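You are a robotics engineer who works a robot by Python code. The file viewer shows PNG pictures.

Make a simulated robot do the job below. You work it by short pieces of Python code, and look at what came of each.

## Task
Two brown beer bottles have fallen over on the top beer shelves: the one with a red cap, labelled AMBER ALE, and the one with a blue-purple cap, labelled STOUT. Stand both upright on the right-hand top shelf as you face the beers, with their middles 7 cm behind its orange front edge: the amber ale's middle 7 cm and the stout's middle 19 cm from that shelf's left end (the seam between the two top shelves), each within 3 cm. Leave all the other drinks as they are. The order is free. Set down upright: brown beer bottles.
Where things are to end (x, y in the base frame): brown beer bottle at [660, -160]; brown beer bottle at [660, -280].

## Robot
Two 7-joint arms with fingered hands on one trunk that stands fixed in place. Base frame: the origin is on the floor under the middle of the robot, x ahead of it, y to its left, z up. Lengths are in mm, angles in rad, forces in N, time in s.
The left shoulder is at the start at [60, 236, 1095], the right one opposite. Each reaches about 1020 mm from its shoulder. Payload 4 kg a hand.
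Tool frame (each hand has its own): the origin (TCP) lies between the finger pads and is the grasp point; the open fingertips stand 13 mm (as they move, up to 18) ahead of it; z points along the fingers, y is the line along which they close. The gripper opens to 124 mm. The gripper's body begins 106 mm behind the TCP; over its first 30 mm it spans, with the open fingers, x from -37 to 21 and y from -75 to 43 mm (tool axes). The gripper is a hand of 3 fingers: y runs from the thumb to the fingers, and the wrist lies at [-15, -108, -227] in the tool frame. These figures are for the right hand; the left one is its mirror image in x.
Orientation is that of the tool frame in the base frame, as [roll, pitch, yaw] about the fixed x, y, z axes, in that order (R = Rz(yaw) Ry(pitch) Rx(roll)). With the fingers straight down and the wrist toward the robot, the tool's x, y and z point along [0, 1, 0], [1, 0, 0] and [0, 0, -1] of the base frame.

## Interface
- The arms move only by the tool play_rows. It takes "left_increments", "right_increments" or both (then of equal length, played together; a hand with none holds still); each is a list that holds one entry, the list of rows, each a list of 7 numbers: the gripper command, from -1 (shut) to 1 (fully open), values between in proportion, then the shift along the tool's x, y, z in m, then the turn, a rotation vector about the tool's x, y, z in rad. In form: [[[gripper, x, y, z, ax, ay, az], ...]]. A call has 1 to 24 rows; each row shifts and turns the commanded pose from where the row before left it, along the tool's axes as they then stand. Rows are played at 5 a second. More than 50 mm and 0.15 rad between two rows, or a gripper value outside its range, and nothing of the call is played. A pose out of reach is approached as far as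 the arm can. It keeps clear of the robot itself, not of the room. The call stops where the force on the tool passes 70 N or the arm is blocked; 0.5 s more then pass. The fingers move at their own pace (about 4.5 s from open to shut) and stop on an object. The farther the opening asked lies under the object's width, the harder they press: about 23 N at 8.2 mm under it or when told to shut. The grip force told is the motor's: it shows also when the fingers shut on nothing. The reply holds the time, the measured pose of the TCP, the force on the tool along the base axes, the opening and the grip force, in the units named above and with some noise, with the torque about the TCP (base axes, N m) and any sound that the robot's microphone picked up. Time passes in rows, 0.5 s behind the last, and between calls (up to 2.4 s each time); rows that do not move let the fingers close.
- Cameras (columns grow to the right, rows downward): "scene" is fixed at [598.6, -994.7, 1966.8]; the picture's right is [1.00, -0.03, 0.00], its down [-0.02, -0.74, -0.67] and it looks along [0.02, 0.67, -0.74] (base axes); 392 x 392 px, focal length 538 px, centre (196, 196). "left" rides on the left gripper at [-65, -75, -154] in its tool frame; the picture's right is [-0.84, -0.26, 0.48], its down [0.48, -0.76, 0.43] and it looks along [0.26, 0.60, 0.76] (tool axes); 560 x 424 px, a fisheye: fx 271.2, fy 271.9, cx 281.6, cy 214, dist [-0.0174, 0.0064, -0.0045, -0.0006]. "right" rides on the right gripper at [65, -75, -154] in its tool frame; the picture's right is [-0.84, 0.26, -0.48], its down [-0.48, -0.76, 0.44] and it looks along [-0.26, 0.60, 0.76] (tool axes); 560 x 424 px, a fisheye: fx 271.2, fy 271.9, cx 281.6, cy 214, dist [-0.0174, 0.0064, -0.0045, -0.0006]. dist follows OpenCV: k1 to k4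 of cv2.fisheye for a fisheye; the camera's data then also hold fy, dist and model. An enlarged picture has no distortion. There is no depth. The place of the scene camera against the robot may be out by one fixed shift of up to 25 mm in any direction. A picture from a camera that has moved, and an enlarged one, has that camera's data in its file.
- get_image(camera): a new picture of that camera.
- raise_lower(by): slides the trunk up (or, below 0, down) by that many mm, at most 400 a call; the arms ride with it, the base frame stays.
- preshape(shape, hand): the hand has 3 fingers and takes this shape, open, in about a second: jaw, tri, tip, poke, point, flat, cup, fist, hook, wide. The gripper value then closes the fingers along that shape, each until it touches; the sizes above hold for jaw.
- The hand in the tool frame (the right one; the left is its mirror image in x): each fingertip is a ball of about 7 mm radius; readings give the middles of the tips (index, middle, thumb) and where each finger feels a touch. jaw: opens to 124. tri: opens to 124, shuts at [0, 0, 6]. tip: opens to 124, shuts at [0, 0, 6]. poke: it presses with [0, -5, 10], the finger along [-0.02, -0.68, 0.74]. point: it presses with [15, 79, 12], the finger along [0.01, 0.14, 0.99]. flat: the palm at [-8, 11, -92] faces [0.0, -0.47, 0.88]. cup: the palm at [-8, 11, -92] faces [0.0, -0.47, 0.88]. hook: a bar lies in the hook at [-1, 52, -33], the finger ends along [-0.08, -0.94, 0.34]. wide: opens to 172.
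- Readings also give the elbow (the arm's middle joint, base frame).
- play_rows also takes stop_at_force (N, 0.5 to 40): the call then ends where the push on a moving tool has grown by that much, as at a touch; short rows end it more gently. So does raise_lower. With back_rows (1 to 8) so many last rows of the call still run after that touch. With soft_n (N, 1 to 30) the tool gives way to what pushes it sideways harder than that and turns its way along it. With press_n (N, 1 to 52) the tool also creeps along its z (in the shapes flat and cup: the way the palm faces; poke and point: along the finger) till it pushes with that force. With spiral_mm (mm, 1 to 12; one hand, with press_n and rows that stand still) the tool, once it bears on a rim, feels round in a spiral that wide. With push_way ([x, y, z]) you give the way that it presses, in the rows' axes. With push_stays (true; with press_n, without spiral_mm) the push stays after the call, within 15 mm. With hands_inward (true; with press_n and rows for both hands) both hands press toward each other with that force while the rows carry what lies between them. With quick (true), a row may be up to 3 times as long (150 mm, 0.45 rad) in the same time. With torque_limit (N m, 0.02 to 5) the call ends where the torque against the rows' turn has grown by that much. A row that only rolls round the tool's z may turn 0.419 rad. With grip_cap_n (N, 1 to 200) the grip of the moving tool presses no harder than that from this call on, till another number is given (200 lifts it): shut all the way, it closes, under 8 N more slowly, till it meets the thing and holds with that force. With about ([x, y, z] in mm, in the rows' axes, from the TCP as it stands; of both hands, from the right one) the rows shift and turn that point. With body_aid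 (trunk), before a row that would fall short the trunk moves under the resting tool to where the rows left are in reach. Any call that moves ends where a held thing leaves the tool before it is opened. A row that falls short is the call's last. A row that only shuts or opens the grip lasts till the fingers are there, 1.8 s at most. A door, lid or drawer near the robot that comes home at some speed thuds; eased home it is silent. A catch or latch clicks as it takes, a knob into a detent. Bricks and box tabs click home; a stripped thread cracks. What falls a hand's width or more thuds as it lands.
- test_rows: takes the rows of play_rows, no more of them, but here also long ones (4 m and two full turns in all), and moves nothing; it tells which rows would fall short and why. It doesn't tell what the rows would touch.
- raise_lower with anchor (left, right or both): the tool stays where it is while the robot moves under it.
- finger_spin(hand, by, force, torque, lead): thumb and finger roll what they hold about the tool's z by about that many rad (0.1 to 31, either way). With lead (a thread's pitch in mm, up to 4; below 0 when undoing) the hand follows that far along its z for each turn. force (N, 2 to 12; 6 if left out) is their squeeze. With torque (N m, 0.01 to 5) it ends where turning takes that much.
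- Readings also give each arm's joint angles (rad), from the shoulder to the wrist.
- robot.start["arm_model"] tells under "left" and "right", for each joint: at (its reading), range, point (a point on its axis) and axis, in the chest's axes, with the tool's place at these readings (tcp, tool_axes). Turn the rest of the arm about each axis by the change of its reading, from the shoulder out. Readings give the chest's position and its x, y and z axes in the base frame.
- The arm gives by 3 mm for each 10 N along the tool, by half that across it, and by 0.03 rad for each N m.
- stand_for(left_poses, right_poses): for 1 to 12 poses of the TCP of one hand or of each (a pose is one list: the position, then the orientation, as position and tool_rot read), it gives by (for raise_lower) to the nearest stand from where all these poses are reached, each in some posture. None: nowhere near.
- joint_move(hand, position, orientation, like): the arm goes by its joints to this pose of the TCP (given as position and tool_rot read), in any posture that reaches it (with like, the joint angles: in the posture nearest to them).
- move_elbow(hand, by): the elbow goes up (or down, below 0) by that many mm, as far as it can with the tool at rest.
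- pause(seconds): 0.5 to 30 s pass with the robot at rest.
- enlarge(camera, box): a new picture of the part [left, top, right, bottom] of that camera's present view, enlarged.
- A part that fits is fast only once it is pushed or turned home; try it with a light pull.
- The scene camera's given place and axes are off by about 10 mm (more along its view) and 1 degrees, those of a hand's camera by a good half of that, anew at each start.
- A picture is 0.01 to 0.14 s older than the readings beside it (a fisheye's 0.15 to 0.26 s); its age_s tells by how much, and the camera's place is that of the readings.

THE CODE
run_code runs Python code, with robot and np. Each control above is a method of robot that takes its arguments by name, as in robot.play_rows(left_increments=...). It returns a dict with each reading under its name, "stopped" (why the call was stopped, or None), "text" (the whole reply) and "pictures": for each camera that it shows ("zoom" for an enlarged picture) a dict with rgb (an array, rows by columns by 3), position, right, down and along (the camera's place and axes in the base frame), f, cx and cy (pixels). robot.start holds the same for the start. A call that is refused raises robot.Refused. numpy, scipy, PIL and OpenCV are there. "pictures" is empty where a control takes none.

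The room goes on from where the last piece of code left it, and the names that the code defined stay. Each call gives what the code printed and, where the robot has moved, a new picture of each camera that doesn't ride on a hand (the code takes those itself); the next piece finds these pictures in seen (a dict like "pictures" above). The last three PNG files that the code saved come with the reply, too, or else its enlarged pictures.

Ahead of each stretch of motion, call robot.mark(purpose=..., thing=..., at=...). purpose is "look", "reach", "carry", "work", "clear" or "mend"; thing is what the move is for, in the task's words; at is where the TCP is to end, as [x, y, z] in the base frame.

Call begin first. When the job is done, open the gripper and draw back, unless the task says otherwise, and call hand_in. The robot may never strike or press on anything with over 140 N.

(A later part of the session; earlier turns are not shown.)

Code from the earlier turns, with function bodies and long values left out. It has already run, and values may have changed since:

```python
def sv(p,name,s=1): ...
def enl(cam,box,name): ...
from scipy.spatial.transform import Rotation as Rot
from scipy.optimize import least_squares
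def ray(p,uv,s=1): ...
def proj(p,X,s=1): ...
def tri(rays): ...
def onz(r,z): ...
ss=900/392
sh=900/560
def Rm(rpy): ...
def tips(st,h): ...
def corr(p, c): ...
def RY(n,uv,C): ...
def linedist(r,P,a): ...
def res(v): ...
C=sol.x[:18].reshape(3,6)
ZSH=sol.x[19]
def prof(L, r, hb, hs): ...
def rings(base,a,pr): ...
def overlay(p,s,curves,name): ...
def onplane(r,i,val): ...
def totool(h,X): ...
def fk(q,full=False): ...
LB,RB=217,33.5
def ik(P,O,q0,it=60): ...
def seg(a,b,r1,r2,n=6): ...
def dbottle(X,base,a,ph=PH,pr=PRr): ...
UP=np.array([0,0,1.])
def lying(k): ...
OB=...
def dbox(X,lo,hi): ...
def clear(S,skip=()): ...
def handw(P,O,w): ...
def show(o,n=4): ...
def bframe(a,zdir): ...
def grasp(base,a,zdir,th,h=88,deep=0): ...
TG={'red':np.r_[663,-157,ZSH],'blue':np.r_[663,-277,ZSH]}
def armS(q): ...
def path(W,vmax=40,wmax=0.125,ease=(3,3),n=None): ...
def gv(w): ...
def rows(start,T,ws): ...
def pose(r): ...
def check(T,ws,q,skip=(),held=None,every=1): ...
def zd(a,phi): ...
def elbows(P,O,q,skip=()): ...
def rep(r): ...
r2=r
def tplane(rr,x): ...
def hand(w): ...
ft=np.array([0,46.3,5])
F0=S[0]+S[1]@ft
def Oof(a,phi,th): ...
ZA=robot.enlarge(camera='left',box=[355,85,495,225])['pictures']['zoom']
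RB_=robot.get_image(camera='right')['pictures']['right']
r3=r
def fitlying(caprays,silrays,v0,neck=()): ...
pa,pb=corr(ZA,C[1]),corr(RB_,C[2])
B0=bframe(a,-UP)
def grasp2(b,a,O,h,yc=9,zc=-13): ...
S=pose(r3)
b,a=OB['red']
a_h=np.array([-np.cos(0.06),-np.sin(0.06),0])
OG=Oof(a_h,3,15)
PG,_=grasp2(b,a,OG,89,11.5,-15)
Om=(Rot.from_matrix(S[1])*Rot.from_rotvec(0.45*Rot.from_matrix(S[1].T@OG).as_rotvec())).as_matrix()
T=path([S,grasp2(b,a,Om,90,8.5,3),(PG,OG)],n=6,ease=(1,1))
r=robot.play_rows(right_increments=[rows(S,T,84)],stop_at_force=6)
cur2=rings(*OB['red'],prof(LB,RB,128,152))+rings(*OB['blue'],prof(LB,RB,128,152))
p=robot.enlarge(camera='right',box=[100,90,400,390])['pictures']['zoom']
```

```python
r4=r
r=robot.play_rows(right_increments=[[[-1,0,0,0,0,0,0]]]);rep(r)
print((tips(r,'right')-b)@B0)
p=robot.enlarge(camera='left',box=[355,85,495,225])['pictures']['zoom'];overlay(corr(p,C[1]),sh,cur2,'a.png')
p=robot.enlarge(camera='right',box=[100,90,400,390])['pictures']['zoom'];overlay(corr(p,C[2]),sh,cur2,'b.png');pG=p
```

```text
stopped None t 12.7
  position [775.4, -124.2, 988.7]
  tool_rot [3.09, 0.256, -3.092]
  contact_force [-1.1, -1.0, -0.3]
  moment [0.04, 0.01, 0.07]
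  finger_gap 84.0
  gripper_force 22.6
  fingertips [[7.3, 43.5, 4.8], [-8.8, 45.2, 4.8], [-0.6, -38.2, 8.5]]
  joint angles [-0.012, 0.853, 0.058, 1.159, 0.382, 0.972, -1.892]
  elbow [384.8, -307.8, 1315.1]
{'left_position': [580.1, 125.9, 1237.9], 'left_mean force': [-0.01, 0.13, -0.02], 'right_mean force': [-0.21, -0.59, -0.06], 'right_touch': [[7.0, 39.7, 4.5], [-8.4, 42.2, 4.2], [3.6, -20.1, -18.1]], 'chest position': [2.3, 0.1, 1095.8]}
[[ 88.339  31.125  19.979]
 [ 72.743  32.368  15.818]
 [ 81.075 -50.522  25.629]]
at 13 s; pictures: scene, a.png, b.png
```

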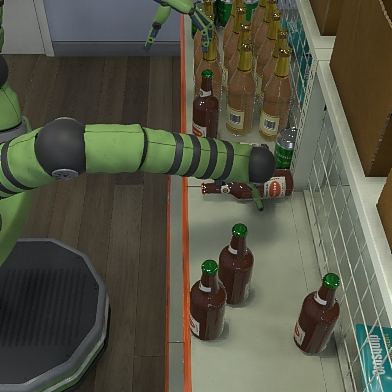

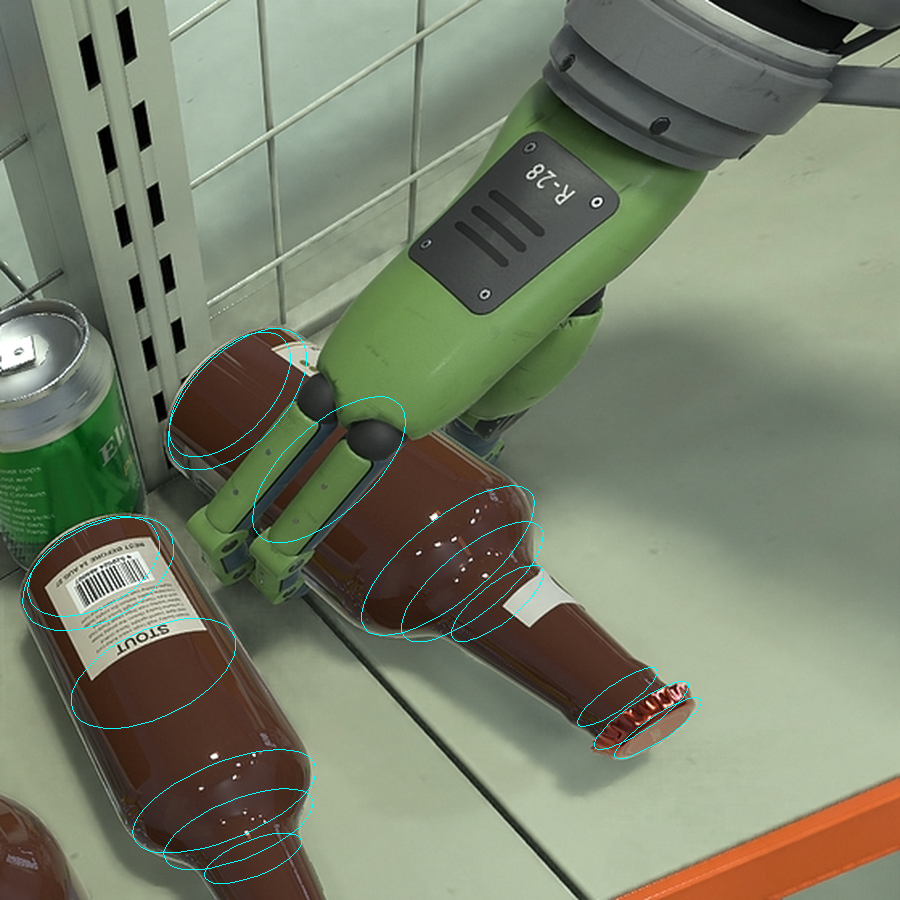

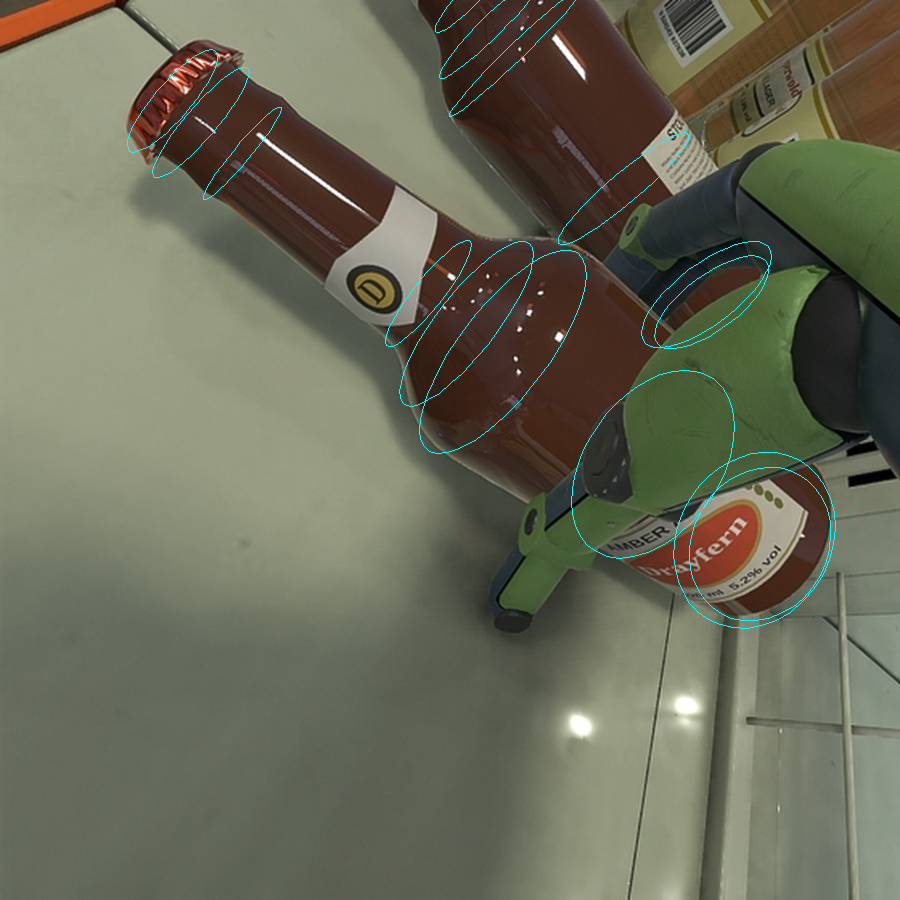

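```python
r5=r;S=pose(r5)
b=b+np.array([0,1.8,0])
held=(S[1].T@(b-S[0]),S[1].T@a);print(held)
def placepose(held,base,psi):
    Bt=bframe(held[1],np.array([0,0,1.]));Bw=bframe(UP,np.array([np.cos(np.radians(psi)),np.sin(np.radians(psi)),0]))
    O=Bw@Bt.T;return base-O@held[0],O
def slerp(O1,O2,t): return O1@Rot.from_rotvec(t*Rot.from_matrix(O1.T@O2).as_rotvec()).as_matrix()
LIFT=(S[0]+np.array([-22,-10,42.]),S[1])
for psi in(45,):
    PP=placepose(held,TG['red']+[0,0,25],psi)
    T=path([LIFT,(np.array([705,-148,1092.]),slerp(S[1],PP[1],0.4)),PP],wmax=0.12)
    check([LIFT]+T,74,r5['right_joint angles'],skip=('red',),held=held)
    print(robot.test_rows(right_increments=[rows(S,[LIFT]+T+[placepose(held,TG['red'],psi)],0)])['text'])
```

```text
(array([-84.148,  16.631,   6.701]), array([ 0.967, -0.016, -0.254]))
0 [ 753. -134. 1031.] q[-0.02  0.76  0.06  1.22  0.38  1.   -1.87] e0.00 H[blue:35 shelf:45 can:66] A[g1:83] B[post:25 can:28 shelf:42]
1 [ 752. -135. 1033.] q[-0.01  0.75  0.06  1.23  0.4   1.   -1.86] e0.00 H[blue:38 shelf:47 can:67] A[g1:80] B[post:26 can:30 shelf:44]
2 [ 749. -136. 1038.] q[ 0.    0.74  0.07  1.25  0.43  0.99 -1.84] e0.00 H[blue:44 shelf:50 can:68] A[g1:74] B[post:27 can:35 shelf:48]
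3 [ 744. -138. 1046.] q[ 0.03  0.71  0.08  1.28  0.48  0.97 -1.81] e0.00 H[blue:53 shelf:55 g1:66] A[g1:64] B[post:29 can:43 shelf:54]
4 [ 738. -140. 1056.] q[ 0.06  0.68  0.1   1.32  0.56  0.94 -1.78] e0.00 H[g1:54 shelf:62 blue:62] A[g1:52] B[post:33 can:53 shelf:62]
5 [ 732. -142. 1065.] q[ 0.1   0.65  0.12  1.37  0.63  0.91 -1.75] e0.00 H[g1:43 shelf:68 blue:72] A[g1:42] B[post:41 can:63 shelf:68]
6 [ 726. -144. 1073.] q[ 0.13  0.62  0.14  1.43  0.72  0.88 -1.73] e0.00 H[g1:36 shelf:74 blue:82] A[g1:34] B[post:49 shelf:73 can:73]
7 [ 721. -146. 1080.] q[ 0.17  0.59  0.16  1.48  0.8   0.84 -1.72] e0.00 H[g1:31 shelf:79 can:89] A[g1:29] B[post:58 shelf:76 grid:79]
8 [ 716. -147. 1086.] q[ 0.21  0.56  0.19  1.54  0.9   0.8  -1.71] e0.00 H[g1:29 g2:80 shelf:83] A[g1:27] B[post:67 shelf:78 grid:84]
9 [ 711. -148. 1090.] q[ 0.25  0.54  0.22  1.6   1.    0.76 -1.72] e0.00 H[g1:31 g2:72 shelf:86] A[g1:29] B[post:76 shelf:78 grid:89]
10 [ 706. -148. 1092.] q[ 0.29  0.52  0.25  1.67  1.12  0.71 -1.75] e0.00 H[g1:37 g2:68 shelf:86] A[g1:35] B[shelf:75 post:84 grid:95]
11 [ 702. -148. 1092.] q[ 0.34  0.5   0.28  1.73  1.25  0.67 -1.79] e0.00 H[g1:46 g2:69 shelf:86] A[g1:45] B[shelf:71 post:92 grid:101]
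12 [ 698. -148. 1092.] q[ 0.38  0.49  0.32  1.8   1.39  0.64 -1.85] e0.00 H[g1:57 g2:74 shelf:86] A[g1:59] B[shelf:66 post:100 grid:108]
13 [ 694. -148. 1092.] q[ 0.42  0.47  0.35  1.86  1.56  0.61 -1.92] e0.00 H[g1:70 g2:84 shelf:86] A[g1:74] B[shelf:62 post:108 grid:116]
14 [ 690. -147. 1092.] q[ 0.45  0.46  0.38  1.92  1.74  0.6  -2.  ] e0.00 H[g1:78 shelf:87 g2:97] A[g1:92] B[shelf:57 post:116 blue:118]
15 [ 687. -147. 1091.] q[ 0.46  0.45  0.39  1.99  1.92  0.61 -2.08] e0.00 H[g1:84 shelf:88 g2:106] A[g1:104] B[shelf:53 blue:118 post:123]
16 [ 683. -146. 1091.] q[ 0.46  0.44  0.39  2.04  2.1   0.63 -2.16] e0.00 H[shelf:90 g1:93 blue:116] A[g2:116] B[shelf:49 blue:118 post:130]
17 [ 680. -146. 1090.] q[ 0.45  0.43  0.38  2.1   2.28  0.66 -2.21] e0.00 H[shelf:91 g1:103 blue:113] A[g2:130] B[shelf:44 blue:117 g1:136]
18 [ 677. -145. 1089.] q[ 0.43  0.42  0.37  2.15  2.44  0.7  -2.26] e0.00 H[shelf:93 blue:110 g1:114] A[g2:146] B[shelf:41 blue:116 g1:138]
19 [ 674. -144. 1088.] q[ 0.4   0.41  0.37  2.2   2.6   0.74 -2.28] e0.00 H[shelf:94 blue:108 g1:113] A[shelf:151] B[shelf:37 blue:113 g1:141]
20 [ 671. -142. 1087.] q[ 0.38  0.41  0.36  2.24  2.75  0.79 -2.3 ] e0.00 H[shelf:96 blue:105 g1:113] A[shelf:155] B[shelf:34 blue:109 g1:145]
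21 [ 668. -141. 1085.] q[ 0.17  0.4   0.16  2.28  2.83  0.86 -2.21] e0.03 H[shelf:98 blue:102 g1:115] A[shelf:159] B[shelf:31 blue:105 g1:151]
22 [ 666. -139. 1083.] q[-0.3   0.42 -0.33  2.32  2.83  0.93 -1.97] e0.11 H[blue:99 shelf:99 g1:120] A[shelf:164] B[shelf:28 blue:100 g1:158]
23 [ 664. -137. 1081.] q[-0.84  0.6  -0.93  2.34  2.83  0.99 -1.57] e0.11 H[shelf:95 blue:97 g1:125] A[shelf:168] B[shelf:27 blue:95 g1:164]
24 [ 663. -136. 1080.] q[-1.09  0.93 -1.27  2.34  2.83  1.05 -1.11] e0.06 H[shelf:92 blue:95 g1:127] A[left:168] B[shelf:26 blue:92 can:165]
25 [ 663. -136. 1079.] q[-1.16  1.11 -1.39  2.35  2.83  1.08 -0.88] e0.04 H[shelf:90 blue:94 g1:129] A[left:156] B[shelf:25 blue:90 can:165]
Traceback (most recent call last):
  File "code20", line 14, in <module>
    print(robot.test_rows(right_increments=[rows(S,[LIFT]+T+[placepose(held,TG['red'],psi)],0)])['text'])
          ~~~~~~~~~~~~~~~^^^^^^^^^^^^^^^^^^^^^^^^^^^^^^^^^^^^^^^^^^^^^^^^^^^^^^^^^^^^^^^^^^^^^^^
Refused: the rows must be a list of 1 to 24 entries
at 13 s; pictures: none, as the robot has not moved
```

```python
for psi in(15,30,45,60,75):
    PP=placepose(held,TG['red']+[0,0,25],psi)
    T=path([LIFT,(np.array([705,-140,1100.]),slerp(S[1],PP[1],0.4)),PP],n=21,ease=(0,0))
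    t=robot.test_rows(right_increments=[rows(S,[LIFT]+T+[placepose(held,TG['red'],psi)],0)])
    print(psi,Rot.from_matrix(S[1].T@PP[1]).magnitude(),t['text'])
print({k:v for k,v in t.items() if k!='pictures'})
```

```text
15 2.9800607328111837 every row is in reach
right fingertips at the last pose, as now bent (base frame): [[690.0, -179.0, 1059.0], [687.0, -182.0, 1043.0], [670.0, -98.0, 1052.0]]
30 2.796520737039269 every row is in reach
right fingertips at the last pose, as now bent (base frame): [[696.0, -170.0, 1059.0], [693.0, -174.0, 1042.0], [656.0, -98.0, 1052.0]]
45 2.6160728427085504 every row is in reach
right fingertips at the last pose, as now bent (base frame): [[698.0, -162.0, 1059.0], [696.0, -166.0, 1043.0], [640.0, -102.0, 1052.0]]
60 2.4405917266772565 every row is in reach
right fingertips at the last pose, as now bent (base frame): [[698.0, -152.0, 1059.0], [698.0, -157.0, 1043.0], [627.0, -109.0, 1052.0]]
75 2.2722464198910255 every row is in reach
right fingertips at the last pose, as now bent (base frame): [[696.0, -143.0, 1059.0], [696.0, -148.0, 1043.0], [616.0, -120.0, 1052.0]]
{'stopped': None, 'text': 'every row is in reach\nright fingertips at the last pose, as now bent (base frame): [[696.0, -143.0, 1059.0], [696.0, -148.0, 1043.0], [616.0, -120.0, 1052.0]]', 'every row is in reach': '', 'right fingertips at the last pose, as now bent (base frame)': [[696.0, -143.0, 1059.0], [696.0, -148.0, 1043.0], [616.0, -120.0, 1052.0]]}
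at 13 s; pictures: scene
```

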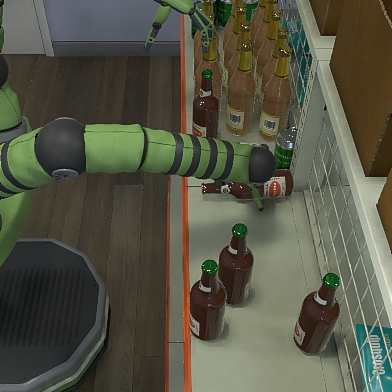

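```python
for psi in(72,82):
    PP=placepose(held,TG['red']+[0,0,25],psi)
    T=path([LIFT,(np.array([700,-134,1103.]),slerp(S[1],PP[1],0.42)),PP],wmax=0.125)
    print(psi,len(T));check([LIFT]+T+[placepose(held,TG['red'],psi)],90,r5['right_joint angles'],skip=('red',),held=held,every=2)
```

```text
72 22
0 [ 753. -134. 1031.] q[-0.02  0.76  0.06  1.22  0.38  1.   -1.87] e0.00 H[blue:31 shelf:46 can:64] A[g1:83] B[post:25 can:28 shelf:42]
2 [ 748. -134. 1041.] q[-0.01  0.74  0.06  1.23  0.42  1.01 -1.82] e0.00 H[blue:40 shelf:53 can:66] A[g1:79] B[post:27 can:33 shelf:50]
4 [ 735. -134. 1064.] q[ 0.03  0.7   0.08  1.27  0.53  1.02 -1.71] e0.00 H[blue:57 g1:67 can:69] A[g1:65] B[post:34 can:47 shelf:66]
6 [ 721. -134. 1085.] q[ 0.08  0.65  0.09  1.33  0.66  0.99 -1.59] e0.00 H[g1:52 can:79 blue:80] A[g1:50] B[post:47 can:63 grid:78]
8 [ 708. -134. 1099.] q[ 0.13  0.6   0.11  1.43  0.8   0.94 -1.5 ] e0.00 H[g1:38 can:91 post:93] A[g1:36] B[post:64 can:79 shelf:83]
10 [ 697. -134. 1103.] q[ 0.18  0.56  0.14  1.54  0.96  0.88 -1.46] e0.00 H[g1:27 g2:75 post:95] A[g1:25] B[shelf:77 post:80 can:95]
12 [ 687. -134. 1103.] q[ 0.24  0.52  0.17  1.66  1.14  0.8  -1.44] e0.00 H[g1:33 g2:63 shelf:100] A[g1:30] B[shelf:67 post:98 blue:101]
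14 [ 678. -135. 1101.] q[ 0.3   0.48  0.21  1.79  1.35  0.74 -1.45] e0.00 H[g1:55 g2:68 shelf:101] A[g1:54] B[shelf:57 blue:102 post:116]
16 [ 669. -136. 1098.] q[ 0.35  0.46  0.24  1.91  1.6   0.69 -1.5 ] e0.00 H[g1:74 g2:88 shelf:103] A[g2:86] B[shelf:48 blue:100 post:134]
18 [ 661. -137. 1092.] q[ 0.38  0.44  0.26  2.03  1.87  0.67 -1.56] e0.00 H[g1:89 shelf:104 g2:105] A[g2:103] B[shelf:38 blue:97 post:151]
20 [ 655. -138. 1084.] q[ 0.38  0.43  0.26  2.13  2.12  0.68 -1.61] e0.00 H[shelf:98 g1:99 blue:120] A[g2:126] B[shelf:29 blue:92 can:162]
22 [ 653. -138. 1079.] q[ 0.38  0.43  0.26  2.17  2.23  0.69 -1.63] e0.00 H[shelf:90 g1:99 blue:120] A[shelf:137] B[shelf:25 blue:90 can:165]
23 [ 653. -138. 1054.] q[ 0.38  0.48  0.24  2.17  2.25  0.73 -1.69] e0.00 H[shelf:65 g1:98 blue:111] A[shelf:117] B[shelf:0 blue:90 can:165]
82 21
0 [ 753. -134. 1031.] q[-0.02  0.76  0.06  1.22  0.38  1.   -1.87] e0.00 H[blue:31 shelf:46 can:64] A[g1:83] B[post:25 can:28 shelf:42]
2 [ 747. -134. 1041.] q[-0.01  0.75  0.06  1.22  0.42  1.02 -1.81] e0.00 H[blue:40 shelf:54 can:66] A[g1:79] B[post:27 can:33 blue:50]
4 [ 734. -134. 1065.] q[ 0.02  0.71  0.07  1.24  0.52  1.05 -1.68] e0.00 H[blue:58 g1:70 can:70] A[g1:68] B[post:35 can:47 blue:66]
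6 [ 720. -134. 1088.] q[ 0.06  0.67  0.08  1.29  0.64  1.05 -1.55] e0.00 H[g1:55 can:79 blue:81] A[g1:53] B[post:48 can:63 shelf:78]
8 [ 706. -134. 1101.] q[ 0.11  0.62  0.09  1.37  0.76  1.01 -1.44] e0.00 H[g1:38 can:91 post:92] A[g1:36] B[post:65 can:79 shelf:81]
10 [ 695. -134. 1103.] q[ 0.16  0.59  0.11  1.47  0.9   0.96 -1.37] e0.00 H[g1:19 g2:75 post:94] A[g1:17] B[shelf:74 post:82 can:95]
12 [ 684. -135. 1102.] q[ 0.21  0.55  0.13  1.59  1.06  0.9  -1.32] e0.00 H[g1:17 g2:56 post:102] A[g1:15] B[shelf:63 blue:97 post:100]
14 [ 673. -136. 1100.] q[ 0.27  0.52  0.15  1.72  1.24  0.84 -1.29] e0.00 H[g1:36 g2:53 shelf:104] A[g1:35] B[shelf:54 blue:98 post:119]
16 [ 664. -137. 1096.] q[ 0.32  0.49  0.17  1.84  1.43  0.78 -1.29] e0.00 H[g1:59 g2:68 shelf:105] A[g1:66] B[shelf:44 blue:96 post:138]
18 [ 656. -139. 1088.] q[ 0.36  0.47  0.2   1.97  1.66  0.75 -1.31] e0.00 H[g1:72 g2:80 shelf:104] A[g2:78] B[shelf:34 blue:93 can:156]
20 [ 651. -140. 1081.] q[ 0.37  0.46  0.2   2.04  1.81  0.73 -1.34] e0.00 H[g1:84 shelf:93 g2:94] A[g2:92] B[shelf:27 blue:91 can:164]
22 [ 650. -140. 1054.] q[ 0.38  0.51  0.2   2.06  1.87  0.76 -1.41] e0.00 H[shelf:65 g1:87 g2:95] A[g2:93] B[shelf:0 blue:90 can:165]
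at 13 s; pictures: none, as the robot has not moved
```

```python
PF=placepose(held,TG['red'],72)
robot.mark(purpose='carry',thing='brown beer bottle (AMBER ALE, red cap)',at=PF[0].round().tolist())
LIFT=(S[0]+np.array([-22,-6,42.]),S[1])
T=path([S,LIFT],n=4,ease=(2,1))
r=robot.play_rows(right_increments=[rows(S,T,0)]);rep(r);r6=r
def heldrings(r,held):
    P,O=pose(r);return rings(P+O@held[0],O@held[1],prof(LB,RB,128,152))
p=robot.enlarge(camera='left',box=[355,75,515,235])['pictures']['zoom'];overlay(corr(p,C[1]),sh,heldrings(r,held),'a.png')
p=robot.enlarge(camera='right',box=[100,90,400,390])['pictures']['zoom'];overlay(corr(p,C[2]),sh,heldrings(r,held),'b.png')
```

```text
stopped None t 14.3
  position [753.9, -130.6, 1029.8]
  tool_rot [3.091, 0.257, -3.094]
  contact_force [-1.1, -0.3, -6.8]
  moment [-0.13, 0.03, 0.01]
  finger_gap 83.7
  gripper_force 23.7
  fingertips [[7.3, 43.5, 4.8], [-8.8, 45.7, 5.9], [-0.6, -38.2, 8.5]]
  joint angles [-0.023, 0.752, 0.063, 1.236, 0.374, 0.988, -1.862]
  elbow [360.1, -314.9, 1346.7]
{'left_position': [580.4, 125.9, 1237.8], 'right_touch': [[7.6, 40.4, 4.1], [-9.1, 41.7, 4.0], [3.0, -21.1, -17.3]], 'chest position': [2.7, 0.1, 1095.7]}
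at 14 s; pictures: scene, a.png, b.png
```

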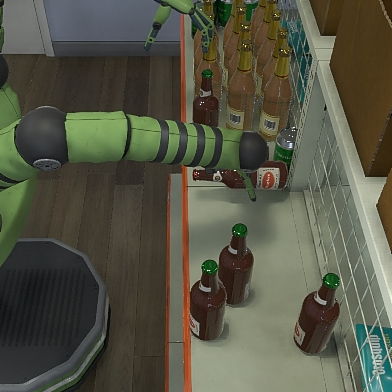

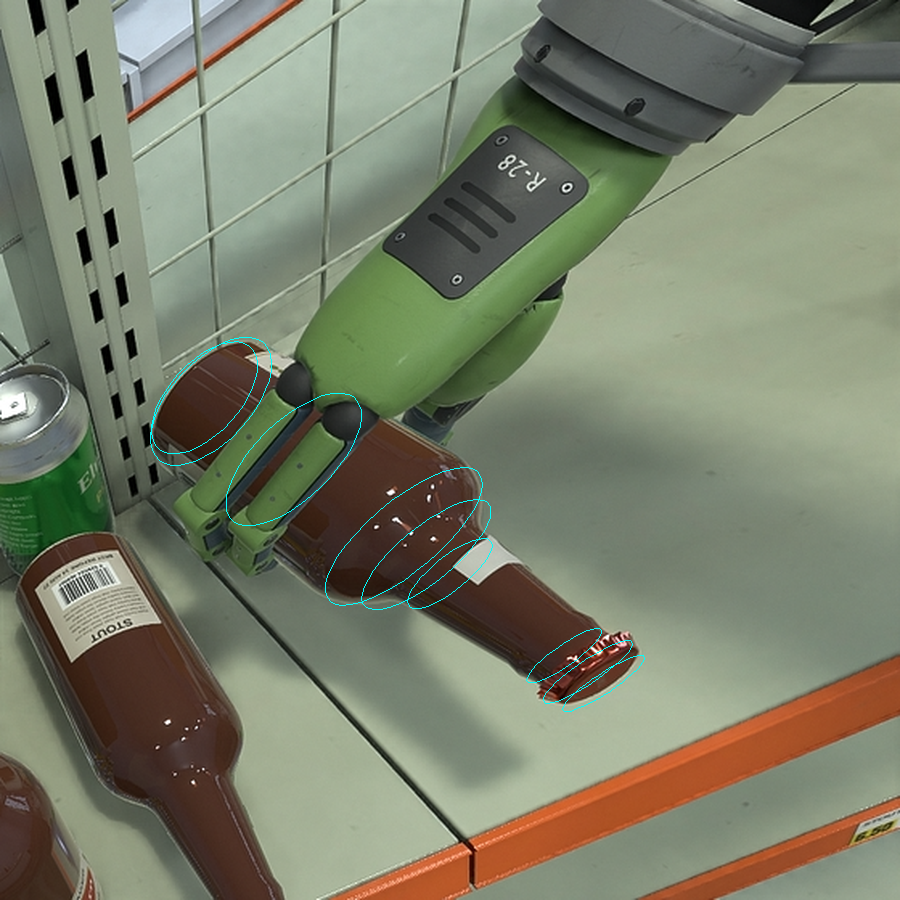

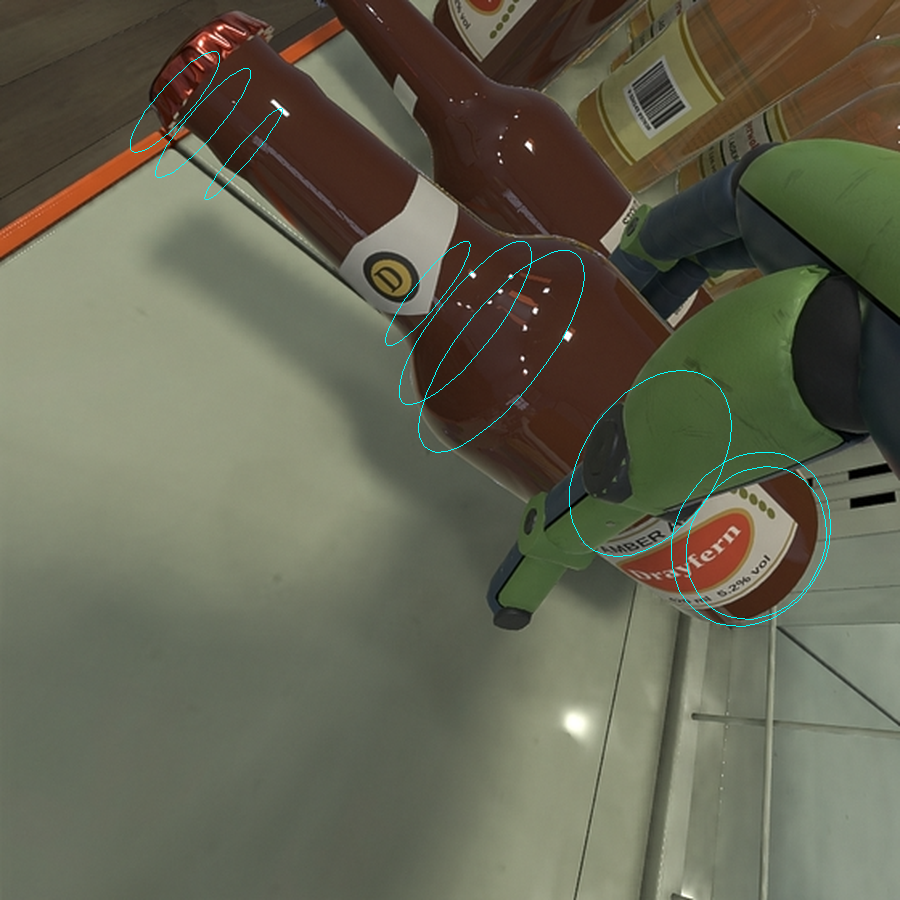

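```python
S=pose(r6)
PP=placepose(held,TG['red']+[0,0,25],72)
T=path([S,(np.array([700,-128,1110.]),slerp(S[1],PP[1],0.42)),PP],wmax=0.12)
print(len(T));check(T,76,r6['right_joint angles'],skip=('red',),held=held,every=4)
rw=rows(S,T,0);t=robot.test_rows(right_increments=[rw])['text'];print(t)
assert t.startswith('every row')
r=robot.play_rows(right_increments=[rw]);rep(r);r7=r;print(PP[0])
pA=robot.enlarge(camera='scene',box=[160,95,280,215])['pictures']['zoom'];overlay(corr(pA,C[0]),ss,heldrings(r,held),'a.png')
pB=robot.enlarge(camera='left',box=[400,50,560,210])['pictures']['zoom'];overlay(corr(pB,C[1]),sh,heldrings(r,held),'b.png')
pC=robot.enlarge(camera='right',box=[100,80,400,380])['pictures']['zoom'];overlay(corr(pC,C[2]),sh,heldrings(r,held),'c.png')
```

```text
23
0 [ 752. -130. 1033.] q[-0.02  0.76  0.06  1.22  0.39  1.   -1.84] e0.00 H[blue:34 shelf:47 can:64] A[g1:85] B[post:25 can:26 blue:41]
4 [ 729. -129. 1077.] q[ 0.04  0.68  0.09  1.29  0.57  1.   -1.64] e0.00 H[g1:67 blue:69 can:73] A[g1:65] B[post:38 can:49 blue:71]
8 [ 705. -128. 1109.] q[ 0.13  0.58  0.13  1.46  0.84  0.92 -1.46] e0.00 H[g1:43 post:94 can:96] A[g1:41] B[post:66 can:79 shelf:89]
12 [ 685. -129. 1109.] q[ 0.25  0.5   0.19  1.69  1.18  0.78 -1.42] e0.00 H[g1:41 g2:70 post:106] A[g1:39] B[shelf:72 blue:99 post:99]
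16 [ 668. -132. 1103.] q[ 0.35  0.45  0.25  1.93  1.63  0.68 -1.49] e0.00 H[g1:81 g2:95 shelf:110] A[g1:92] B[shelf:52 blue:98 post:134]
20 [ 655. -137. 1085.] q[ 0.38  0.42  0.26  2.13  2.13  0.68 -1.61] e0.00 H[shelf:98 g1:100 blue:119] A[g2:127] B[shelf:30 blue:91 can:161]
22 [ 653. -138. 1079.] q[ 0.38  0.43  0.26  2.17  2.23  0.69 -1.63] e0.00 H[shelf:90 g1:99 blue:119] A[shelf:137] B[shelf:25 blue:90 can:165]
every row is in reach
right fingertips at the last pose, as now bent (base frame): [[696.0, -144.0, 1085.0], [697.0, -148.0, 1068.0], [617.0, -118.0, 1078.0]]
stopped None t 19.6
  position [652.4, -139.1, 1079.2]
  tool_rot [-3.069, -1.313, 1.179]
  contact_force [0.6, -0.6, -7.5]
  moment [0.1, 0.04, -0.02]
  finger_gap 72.2
  gripper_force 22.8
  fingertips [[6.9, 43.4, 5.2], [-9.8, 46.0, 6.0], [-2.4, -41.9, 6.2]]
  joint angles [0.351, 0.414, 0.229, 2.175, 2.231, 0.703, -1.627]
  elbow [245.3, -413.3, 1401.7]
{'left_position': [580.3, 125.5, 1237.8], 'right_touch': [[7.1, 39.5, 3.6], [-10.8, 40.6, 4.6], [1.5, -20.9, -18.6]], 'chest position': [2.1, -0.3, 1095.5]}
[ 653.148 -138.044 1079.206]
at 20 s; pictures: scene, a.png, b.png, c.png
```

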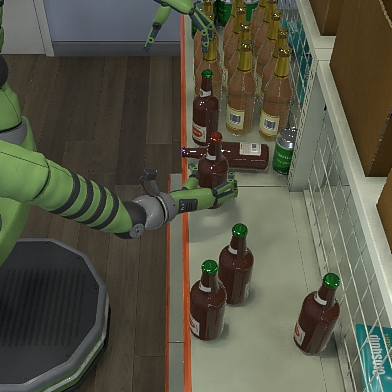

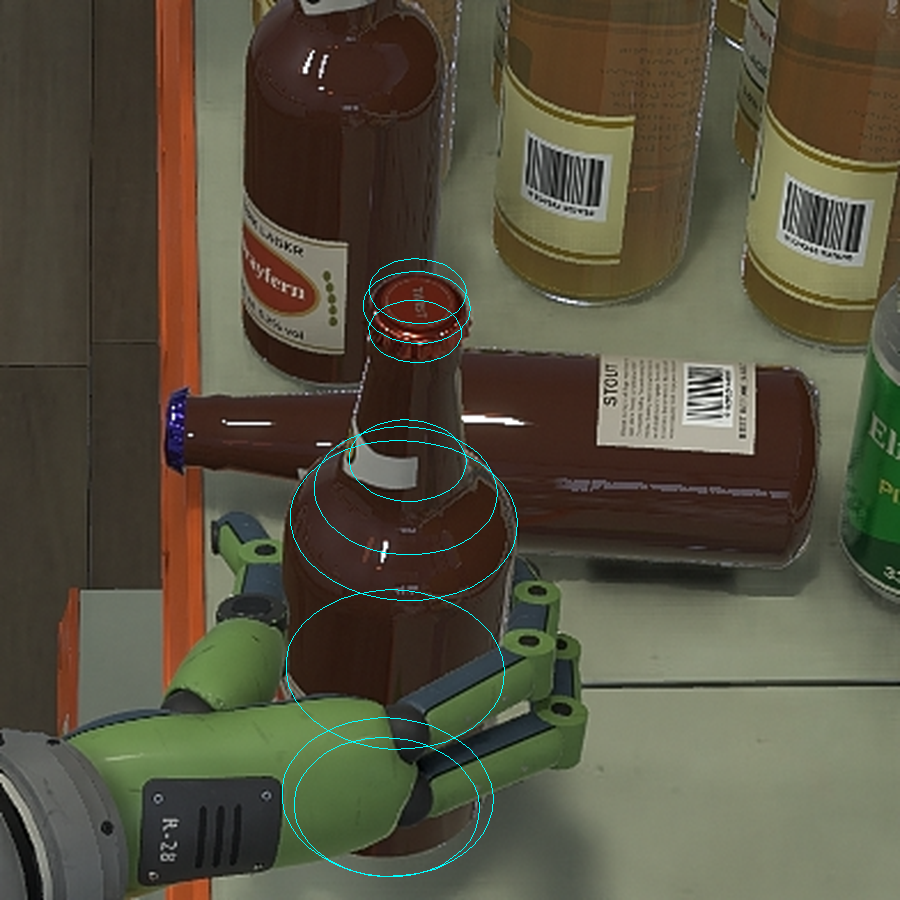

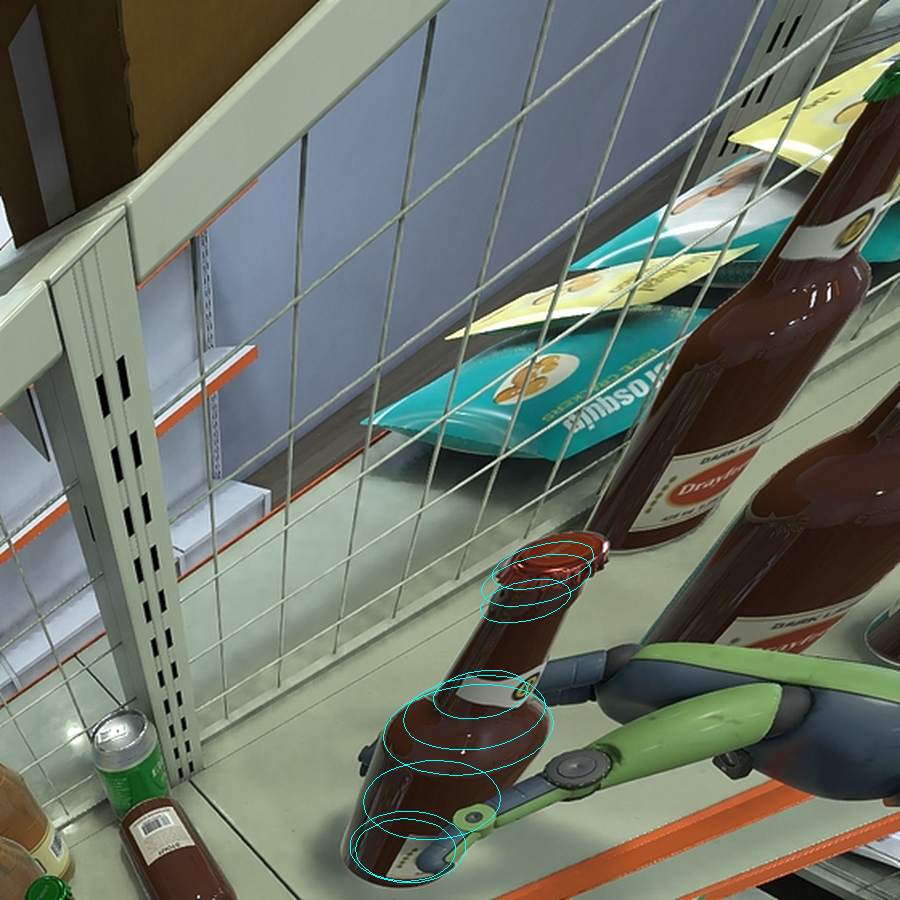

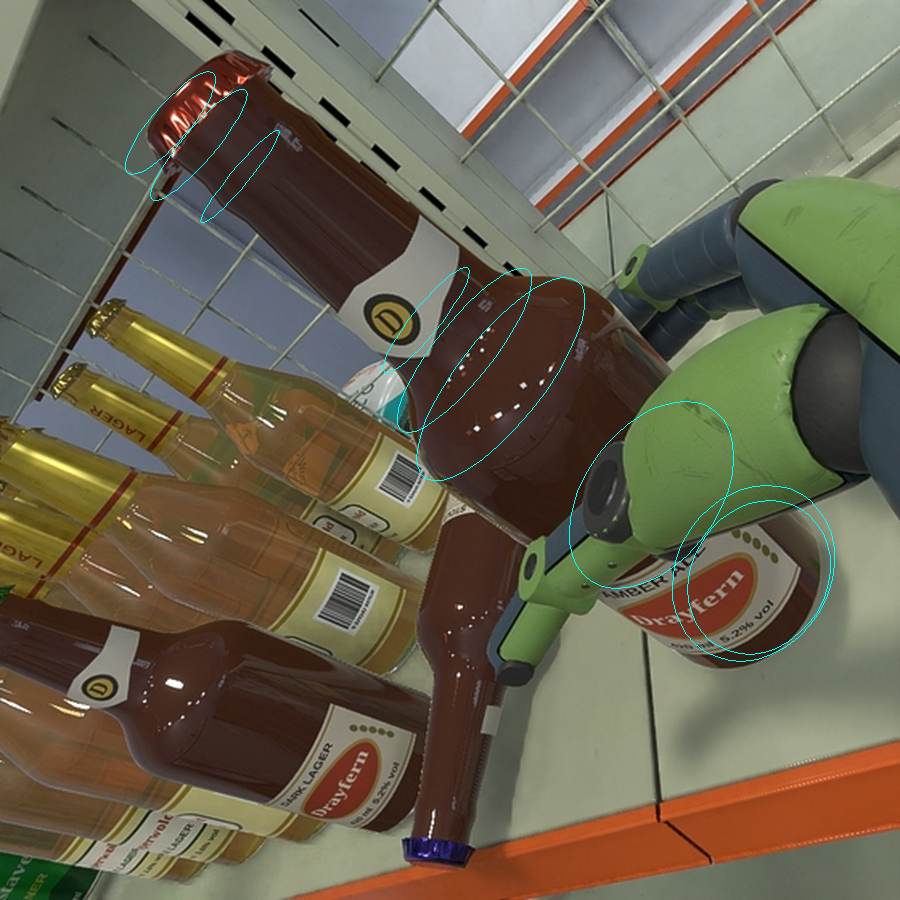

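```python
def fitfree(caprays,silrays,cap0,a0,rim=()):
    u=np.cross(a0,[0.1,0.9,0.3]);u/=np.linalg.norm(u);w=np.cross(a0,u)
    def un(v):
        a=a0+v[3]*u+v[4]*w;return v[:3],a/np.linalg.norm(a)
    def f(v):
        cap,a=un(v);bb=cap-a*(LB-4)
        rr=[np.linalg.norm(o+d*((bb-o)@a)/(d@a)-bb)-(RB-.7) for o,d in rim]
        return np.r_[np.concatenate([np.cross(cap-o,d) for o,d in caprays]),[abs(linedist(x,cap,a))-RB for x in silrays],rr]
    s=least_squares(f,np.r_[cap0,0,0],loss='soft_l1');print(s.fun.round(1));cap,a=un(s.x);return cap-a*LB,a
a_,b_,c_=corr(pA,C[0]),corr(pB,C[1]),corr(pC,C[2])
bb,aa=fitfree([ray(a_,(420,301),ss),ray(b_,(556,553),sh),ray(c_,(198,98),sh)],
 [ray(a_,u,ss) for u in((283,560),(282,660),(513,560))]+[ray(b_,u,sh) for u in((372,755),(345,845),(530,768))]+[ray(c_,u,sh) for u in((470,497),(520,538),(690,658),(620,325),(660,365),(800,520))],
 np.array([663,-163,1213.]),UP,rim=[ray(a_,(385,856),ss),ray(b_,(395,887),sh)])
print(bb,aa,np.degrees(np.arccos(aa[2])))
S=pose(r7);held=(S[1].T@(bb-S[0]),S[1].T@aa);print(held)
PF=placepose(held,TG['red'],72);print(PF[0],Rot.from_matrix(S[1].T@PF[1]).as_rotvec())
check([PF],90,r7['right_joint angles'],skip=('red',),held=held)
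```

```text
[ 1.   0.5  0.6  0.2 -0.1  0.2 -0.6  1.5 -1.3  1.4  0.1 -0.3  2.4 -0.5  0.9 -2.3 -1.1 -1.4 -0.4  0.2 -0.3 -2.2  0.2]
[ 660.294 -150.722  996.876] [ 0.015 -0.064  0.998] 3.7903568521020397
(array([-81.573,  12.684,  12.63 ]), array([ 0.951,  0.016, -0.308]))
[ 653.644 -140.228 1052.14 ] [ 0.002 -0.056 -0.037]
0 [ 654. -140. 1052.] q[ 0.34  0.46  0.2   2.16  2.24  0.71 -1.72] e0.00 H[shelf:65 g1:98 blue:112] A[shelf:121] B[shelf:-0 blue:90 can:165]
at 20 s; pictures: none, as the robot has not moved
```

```python
T=path([S,(PF[0]+[0,0,8],PF[1])],n=3,ease=(0,0))+[(PF[0]+[0,0,z],PF[1]) for z in(4.5,2,0,-1.5,-3,-4.5)]
r=robot.play_rows(right_increments=[rows(S,T,0)],stop_at_force=5);rep(r);r8=r;print(PF[0],Rot.from_matrix(PF[1]).as_euler('xyz'))
cu=rings(TG['red'],UP,prof(LB,RB,128,152))
pA=robot.enlarge(camera='scene',box=[160,110,280,230])['pictures']['zoom'];overlay(corr(pA,C[0]),ss,cu,'a.png')
pB=robot.enlarge(camera='left',box=[440,110,560,230])['pictures']['zoom'];overlay(corr(pB,C[1]),sh,cu,'b.png')
pC=robot.enlarge(camera='right',box=[100,80,400,380])['pictures']['zoom'];overlay(corr(pC,C[2]),sh,cu,'c.png')
```

```text
stopped stopped in row 9 (right hand): the force on the tool changed by as much as was asked; the commanded pose now lies on the row's line, as far along as the tool got t 22.1
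  position [653.3, -138.4, 1054.1]
  tool_rot [3.083, -1.259, 1.319]
  contact_force [-0.9, 0.0, -3.4]
  moment [0.08, -0.01, 0.01]
  finger_gap 72.3
  gripper_force 22.6
  fingertips [[7.8, 43.2, 4.7], [-9.1, 45.3, 6.1], [-0.5, -41.7, 5.9]]
  joint angles [0.333, 0.454, 0.195, 2.173, 2.248, 0.716, -1.724]
  elbow [261.4, -409.8, 1393.2]
{'left_position': [580.3, 125.6, 1237.7], 'right_touch': [[8.1, 40.1, 4.0], [-9.9, 40.9, 4.9], [2.8, -20.8, -18.0]], 'chest position': [1.9, -0.2, 1095.5]}
[ 653.644 -140.228 1052.14 ] [ 3.089 -1.257  1.312]
at 22 s; pictures: scene, a.png, b.png, c.png
```

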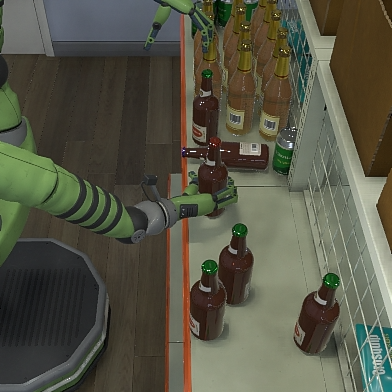

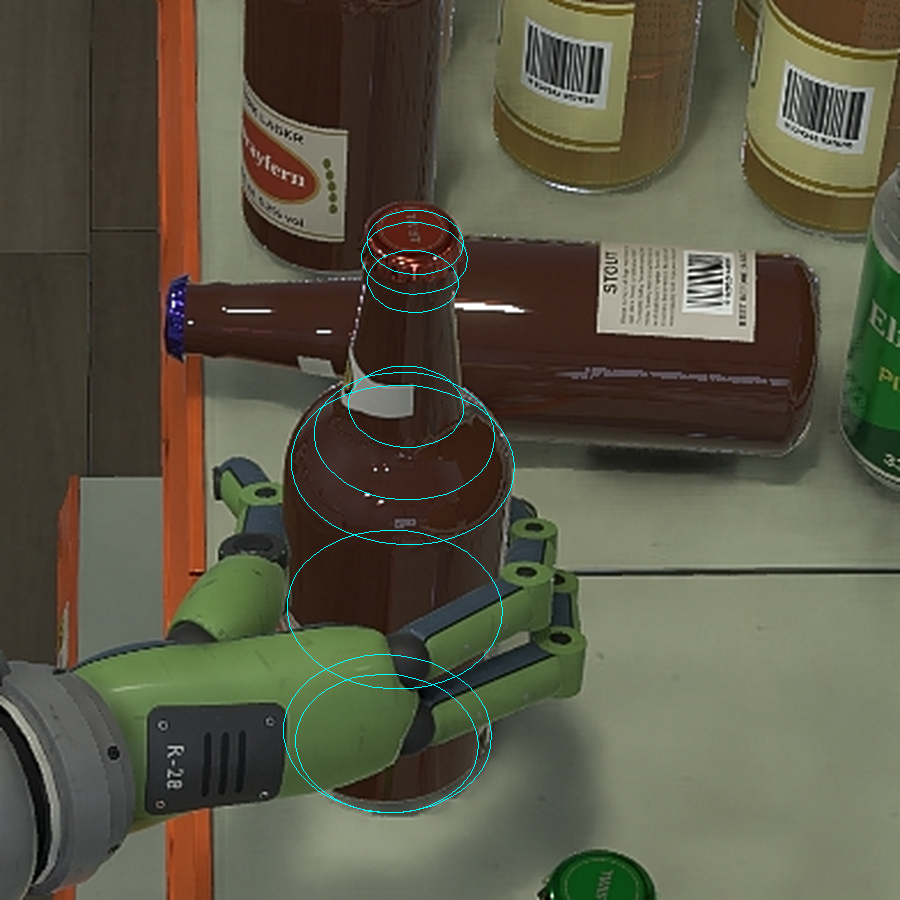

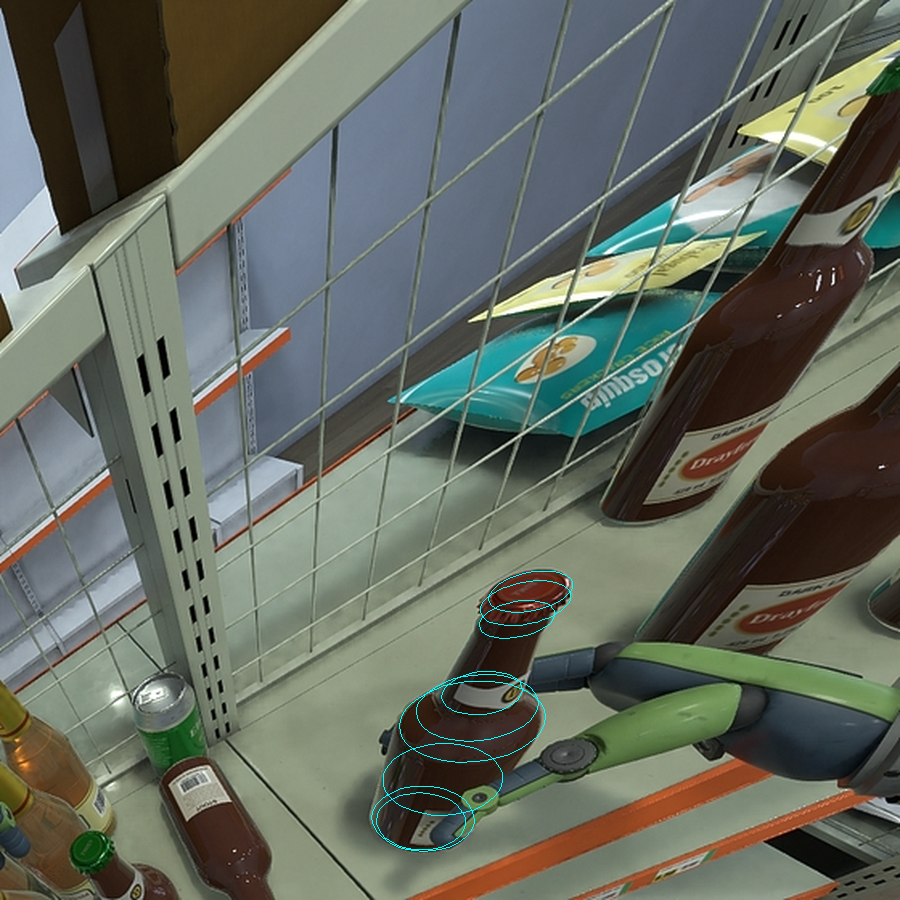

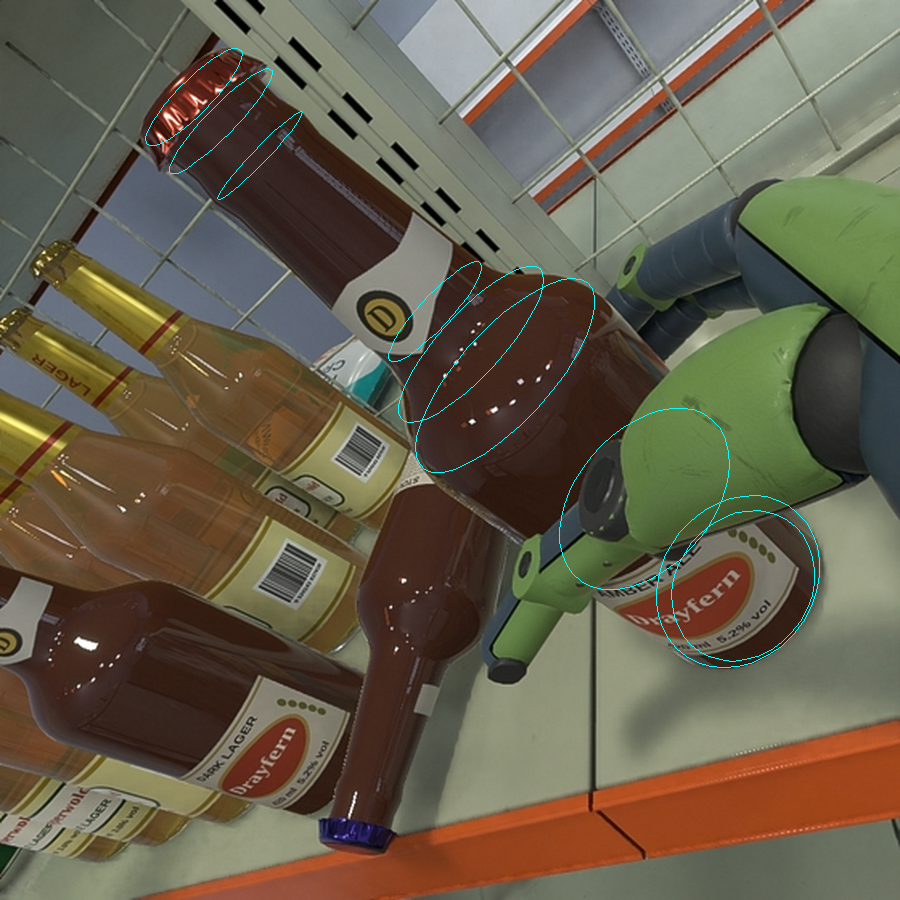

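```python
OB['red']=(np.r_[662.5,-155.5,ZSH],UP)
b,a=OB['blue'];b=b+np.array([0,1,0]);OB['blue']=(b,a)
qg=np.array(r5['right_joint angles'])
for th in(5,10,15,20):
  for phi in(-4,-8,-12):
    for zc in(-13,):
        P,O=grasp2(b,a,Oof(a,phi,th),84,10,zc);q,e=ik(P,O,qg)
        print(th,phi,zc,P.round(),q.round(2),show(clear(handw(P,O,86)),5),'|',show(clear(armS(q)),1))
print()
for psi in(0,10,20,30,40,50):
    P,O=placepose(held,np.r_[661,-276,ZSH],psi)
    print(psi,show(clear(handw(P,O,76),('blue',)),3),'|',show(clear(handw(P,O,92),('blue',)),3))
```

```text
5 -4 -13 [729. -16. 992.] [-0.3   0.88 -0.09  1.2   0.31  0.91 -1.45] blue:3 shelf:5 red:18 gold1:30 g0:32 | red:6
5 -8 -13 [729. -17. 993.] [-0.34  0.9  -0.13  1.17  0.26  0.94 -1.39] shelf:2 blue:3 gold1:28 g0:31 red:32 | red:19
5 -12 -13 [729. -18. 994.] [-0.38  0.92 -0.17  1.13  0.22  0.98 -1.34] shelf:-0 blue:3 gold1:26 g0:31 red:47 | red:33
10 -4 -13 [730. -17. 993.] [-0.31  0.83 -0.08  1.29  0.31  0.79 -1.5 ] blue:3 shelf:5 red:9 g0:29 gold1:29 | red:5
10 -8 -13 [730. -17. 993.] [-0.36  0.85 -0.13  1.26  0.25  0.83 -1.44] shelf:2 blue:3 red:24 gold1:27 g0:28 | red:18
10 -12 -13 [730. -18. 994.] [-0.4   0.87 -0.18  1.23  0.2   0.86 -1.39] shelf:-1 blue:3 gold1:26 g0:27 red:40 | red:32
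15 -4 -13 [731. -17. 993.] [-0.31  0.79 -0.08  1.38  0.31  0.68 -1.56] blue:2 red:2 shelf:4 g0:26 gold1:29 | red:1
15 -8 -13 [731. -17. 994.] [-0.37  0.81 -0.13  1.35  0.25  0.71 -1.49] shelf:2 blue:2 red:19 g0:25 gold1:27 | red:17
15 -12 -13 [731. -18. 995.] [-0.42  0.83 -0.19  1.32  0.2   0.75 -1.43] shelf:-1 blue:2 g0:22 gold1:25 red:35 | red:32
20 -4 -13 [732. -17. 993.] [-0.32  0.76 -0.07  1.46  0.31  0.56 -1.61] red:-1 blue:2 shelf:4 g0:23 gold1:29 | red:-2
20 -8 -13 [732. -17. 994.] [-0.38  0.77 -0.13  1.43  0.25  0.59 -1.54] shelf:2 blue:2 red:16 g0:21 gold1:27 | red:14
20 -12 -13 [732. -18. 995.] [-0.44  0.79 -0.19  1.4   0.19  0.63 -1.48] shelf:-1 blue:2 g0:16 gold1:25 red:32 | red:30

0 red:22 g1:35 shelf:65 | red:14 g1:31 shelf:65
10 red:18 g1:32 shelf:65 | red:11 g1:26 shelf:65
20 red:18 g1:27 shelf:65 | red:11 g1:23 shelf:65
30 g1:20 red:21 shelf:65 | g1:16 red:17 shelf:65
40 g1:14 red:28 shelf:65 | g1:10 red:26 shelf:65
50 g1:12 red:36 shelf:65 | g1:8 red:36 shelf:65
at 22 s; pictures: none, as the robot has not moved
```

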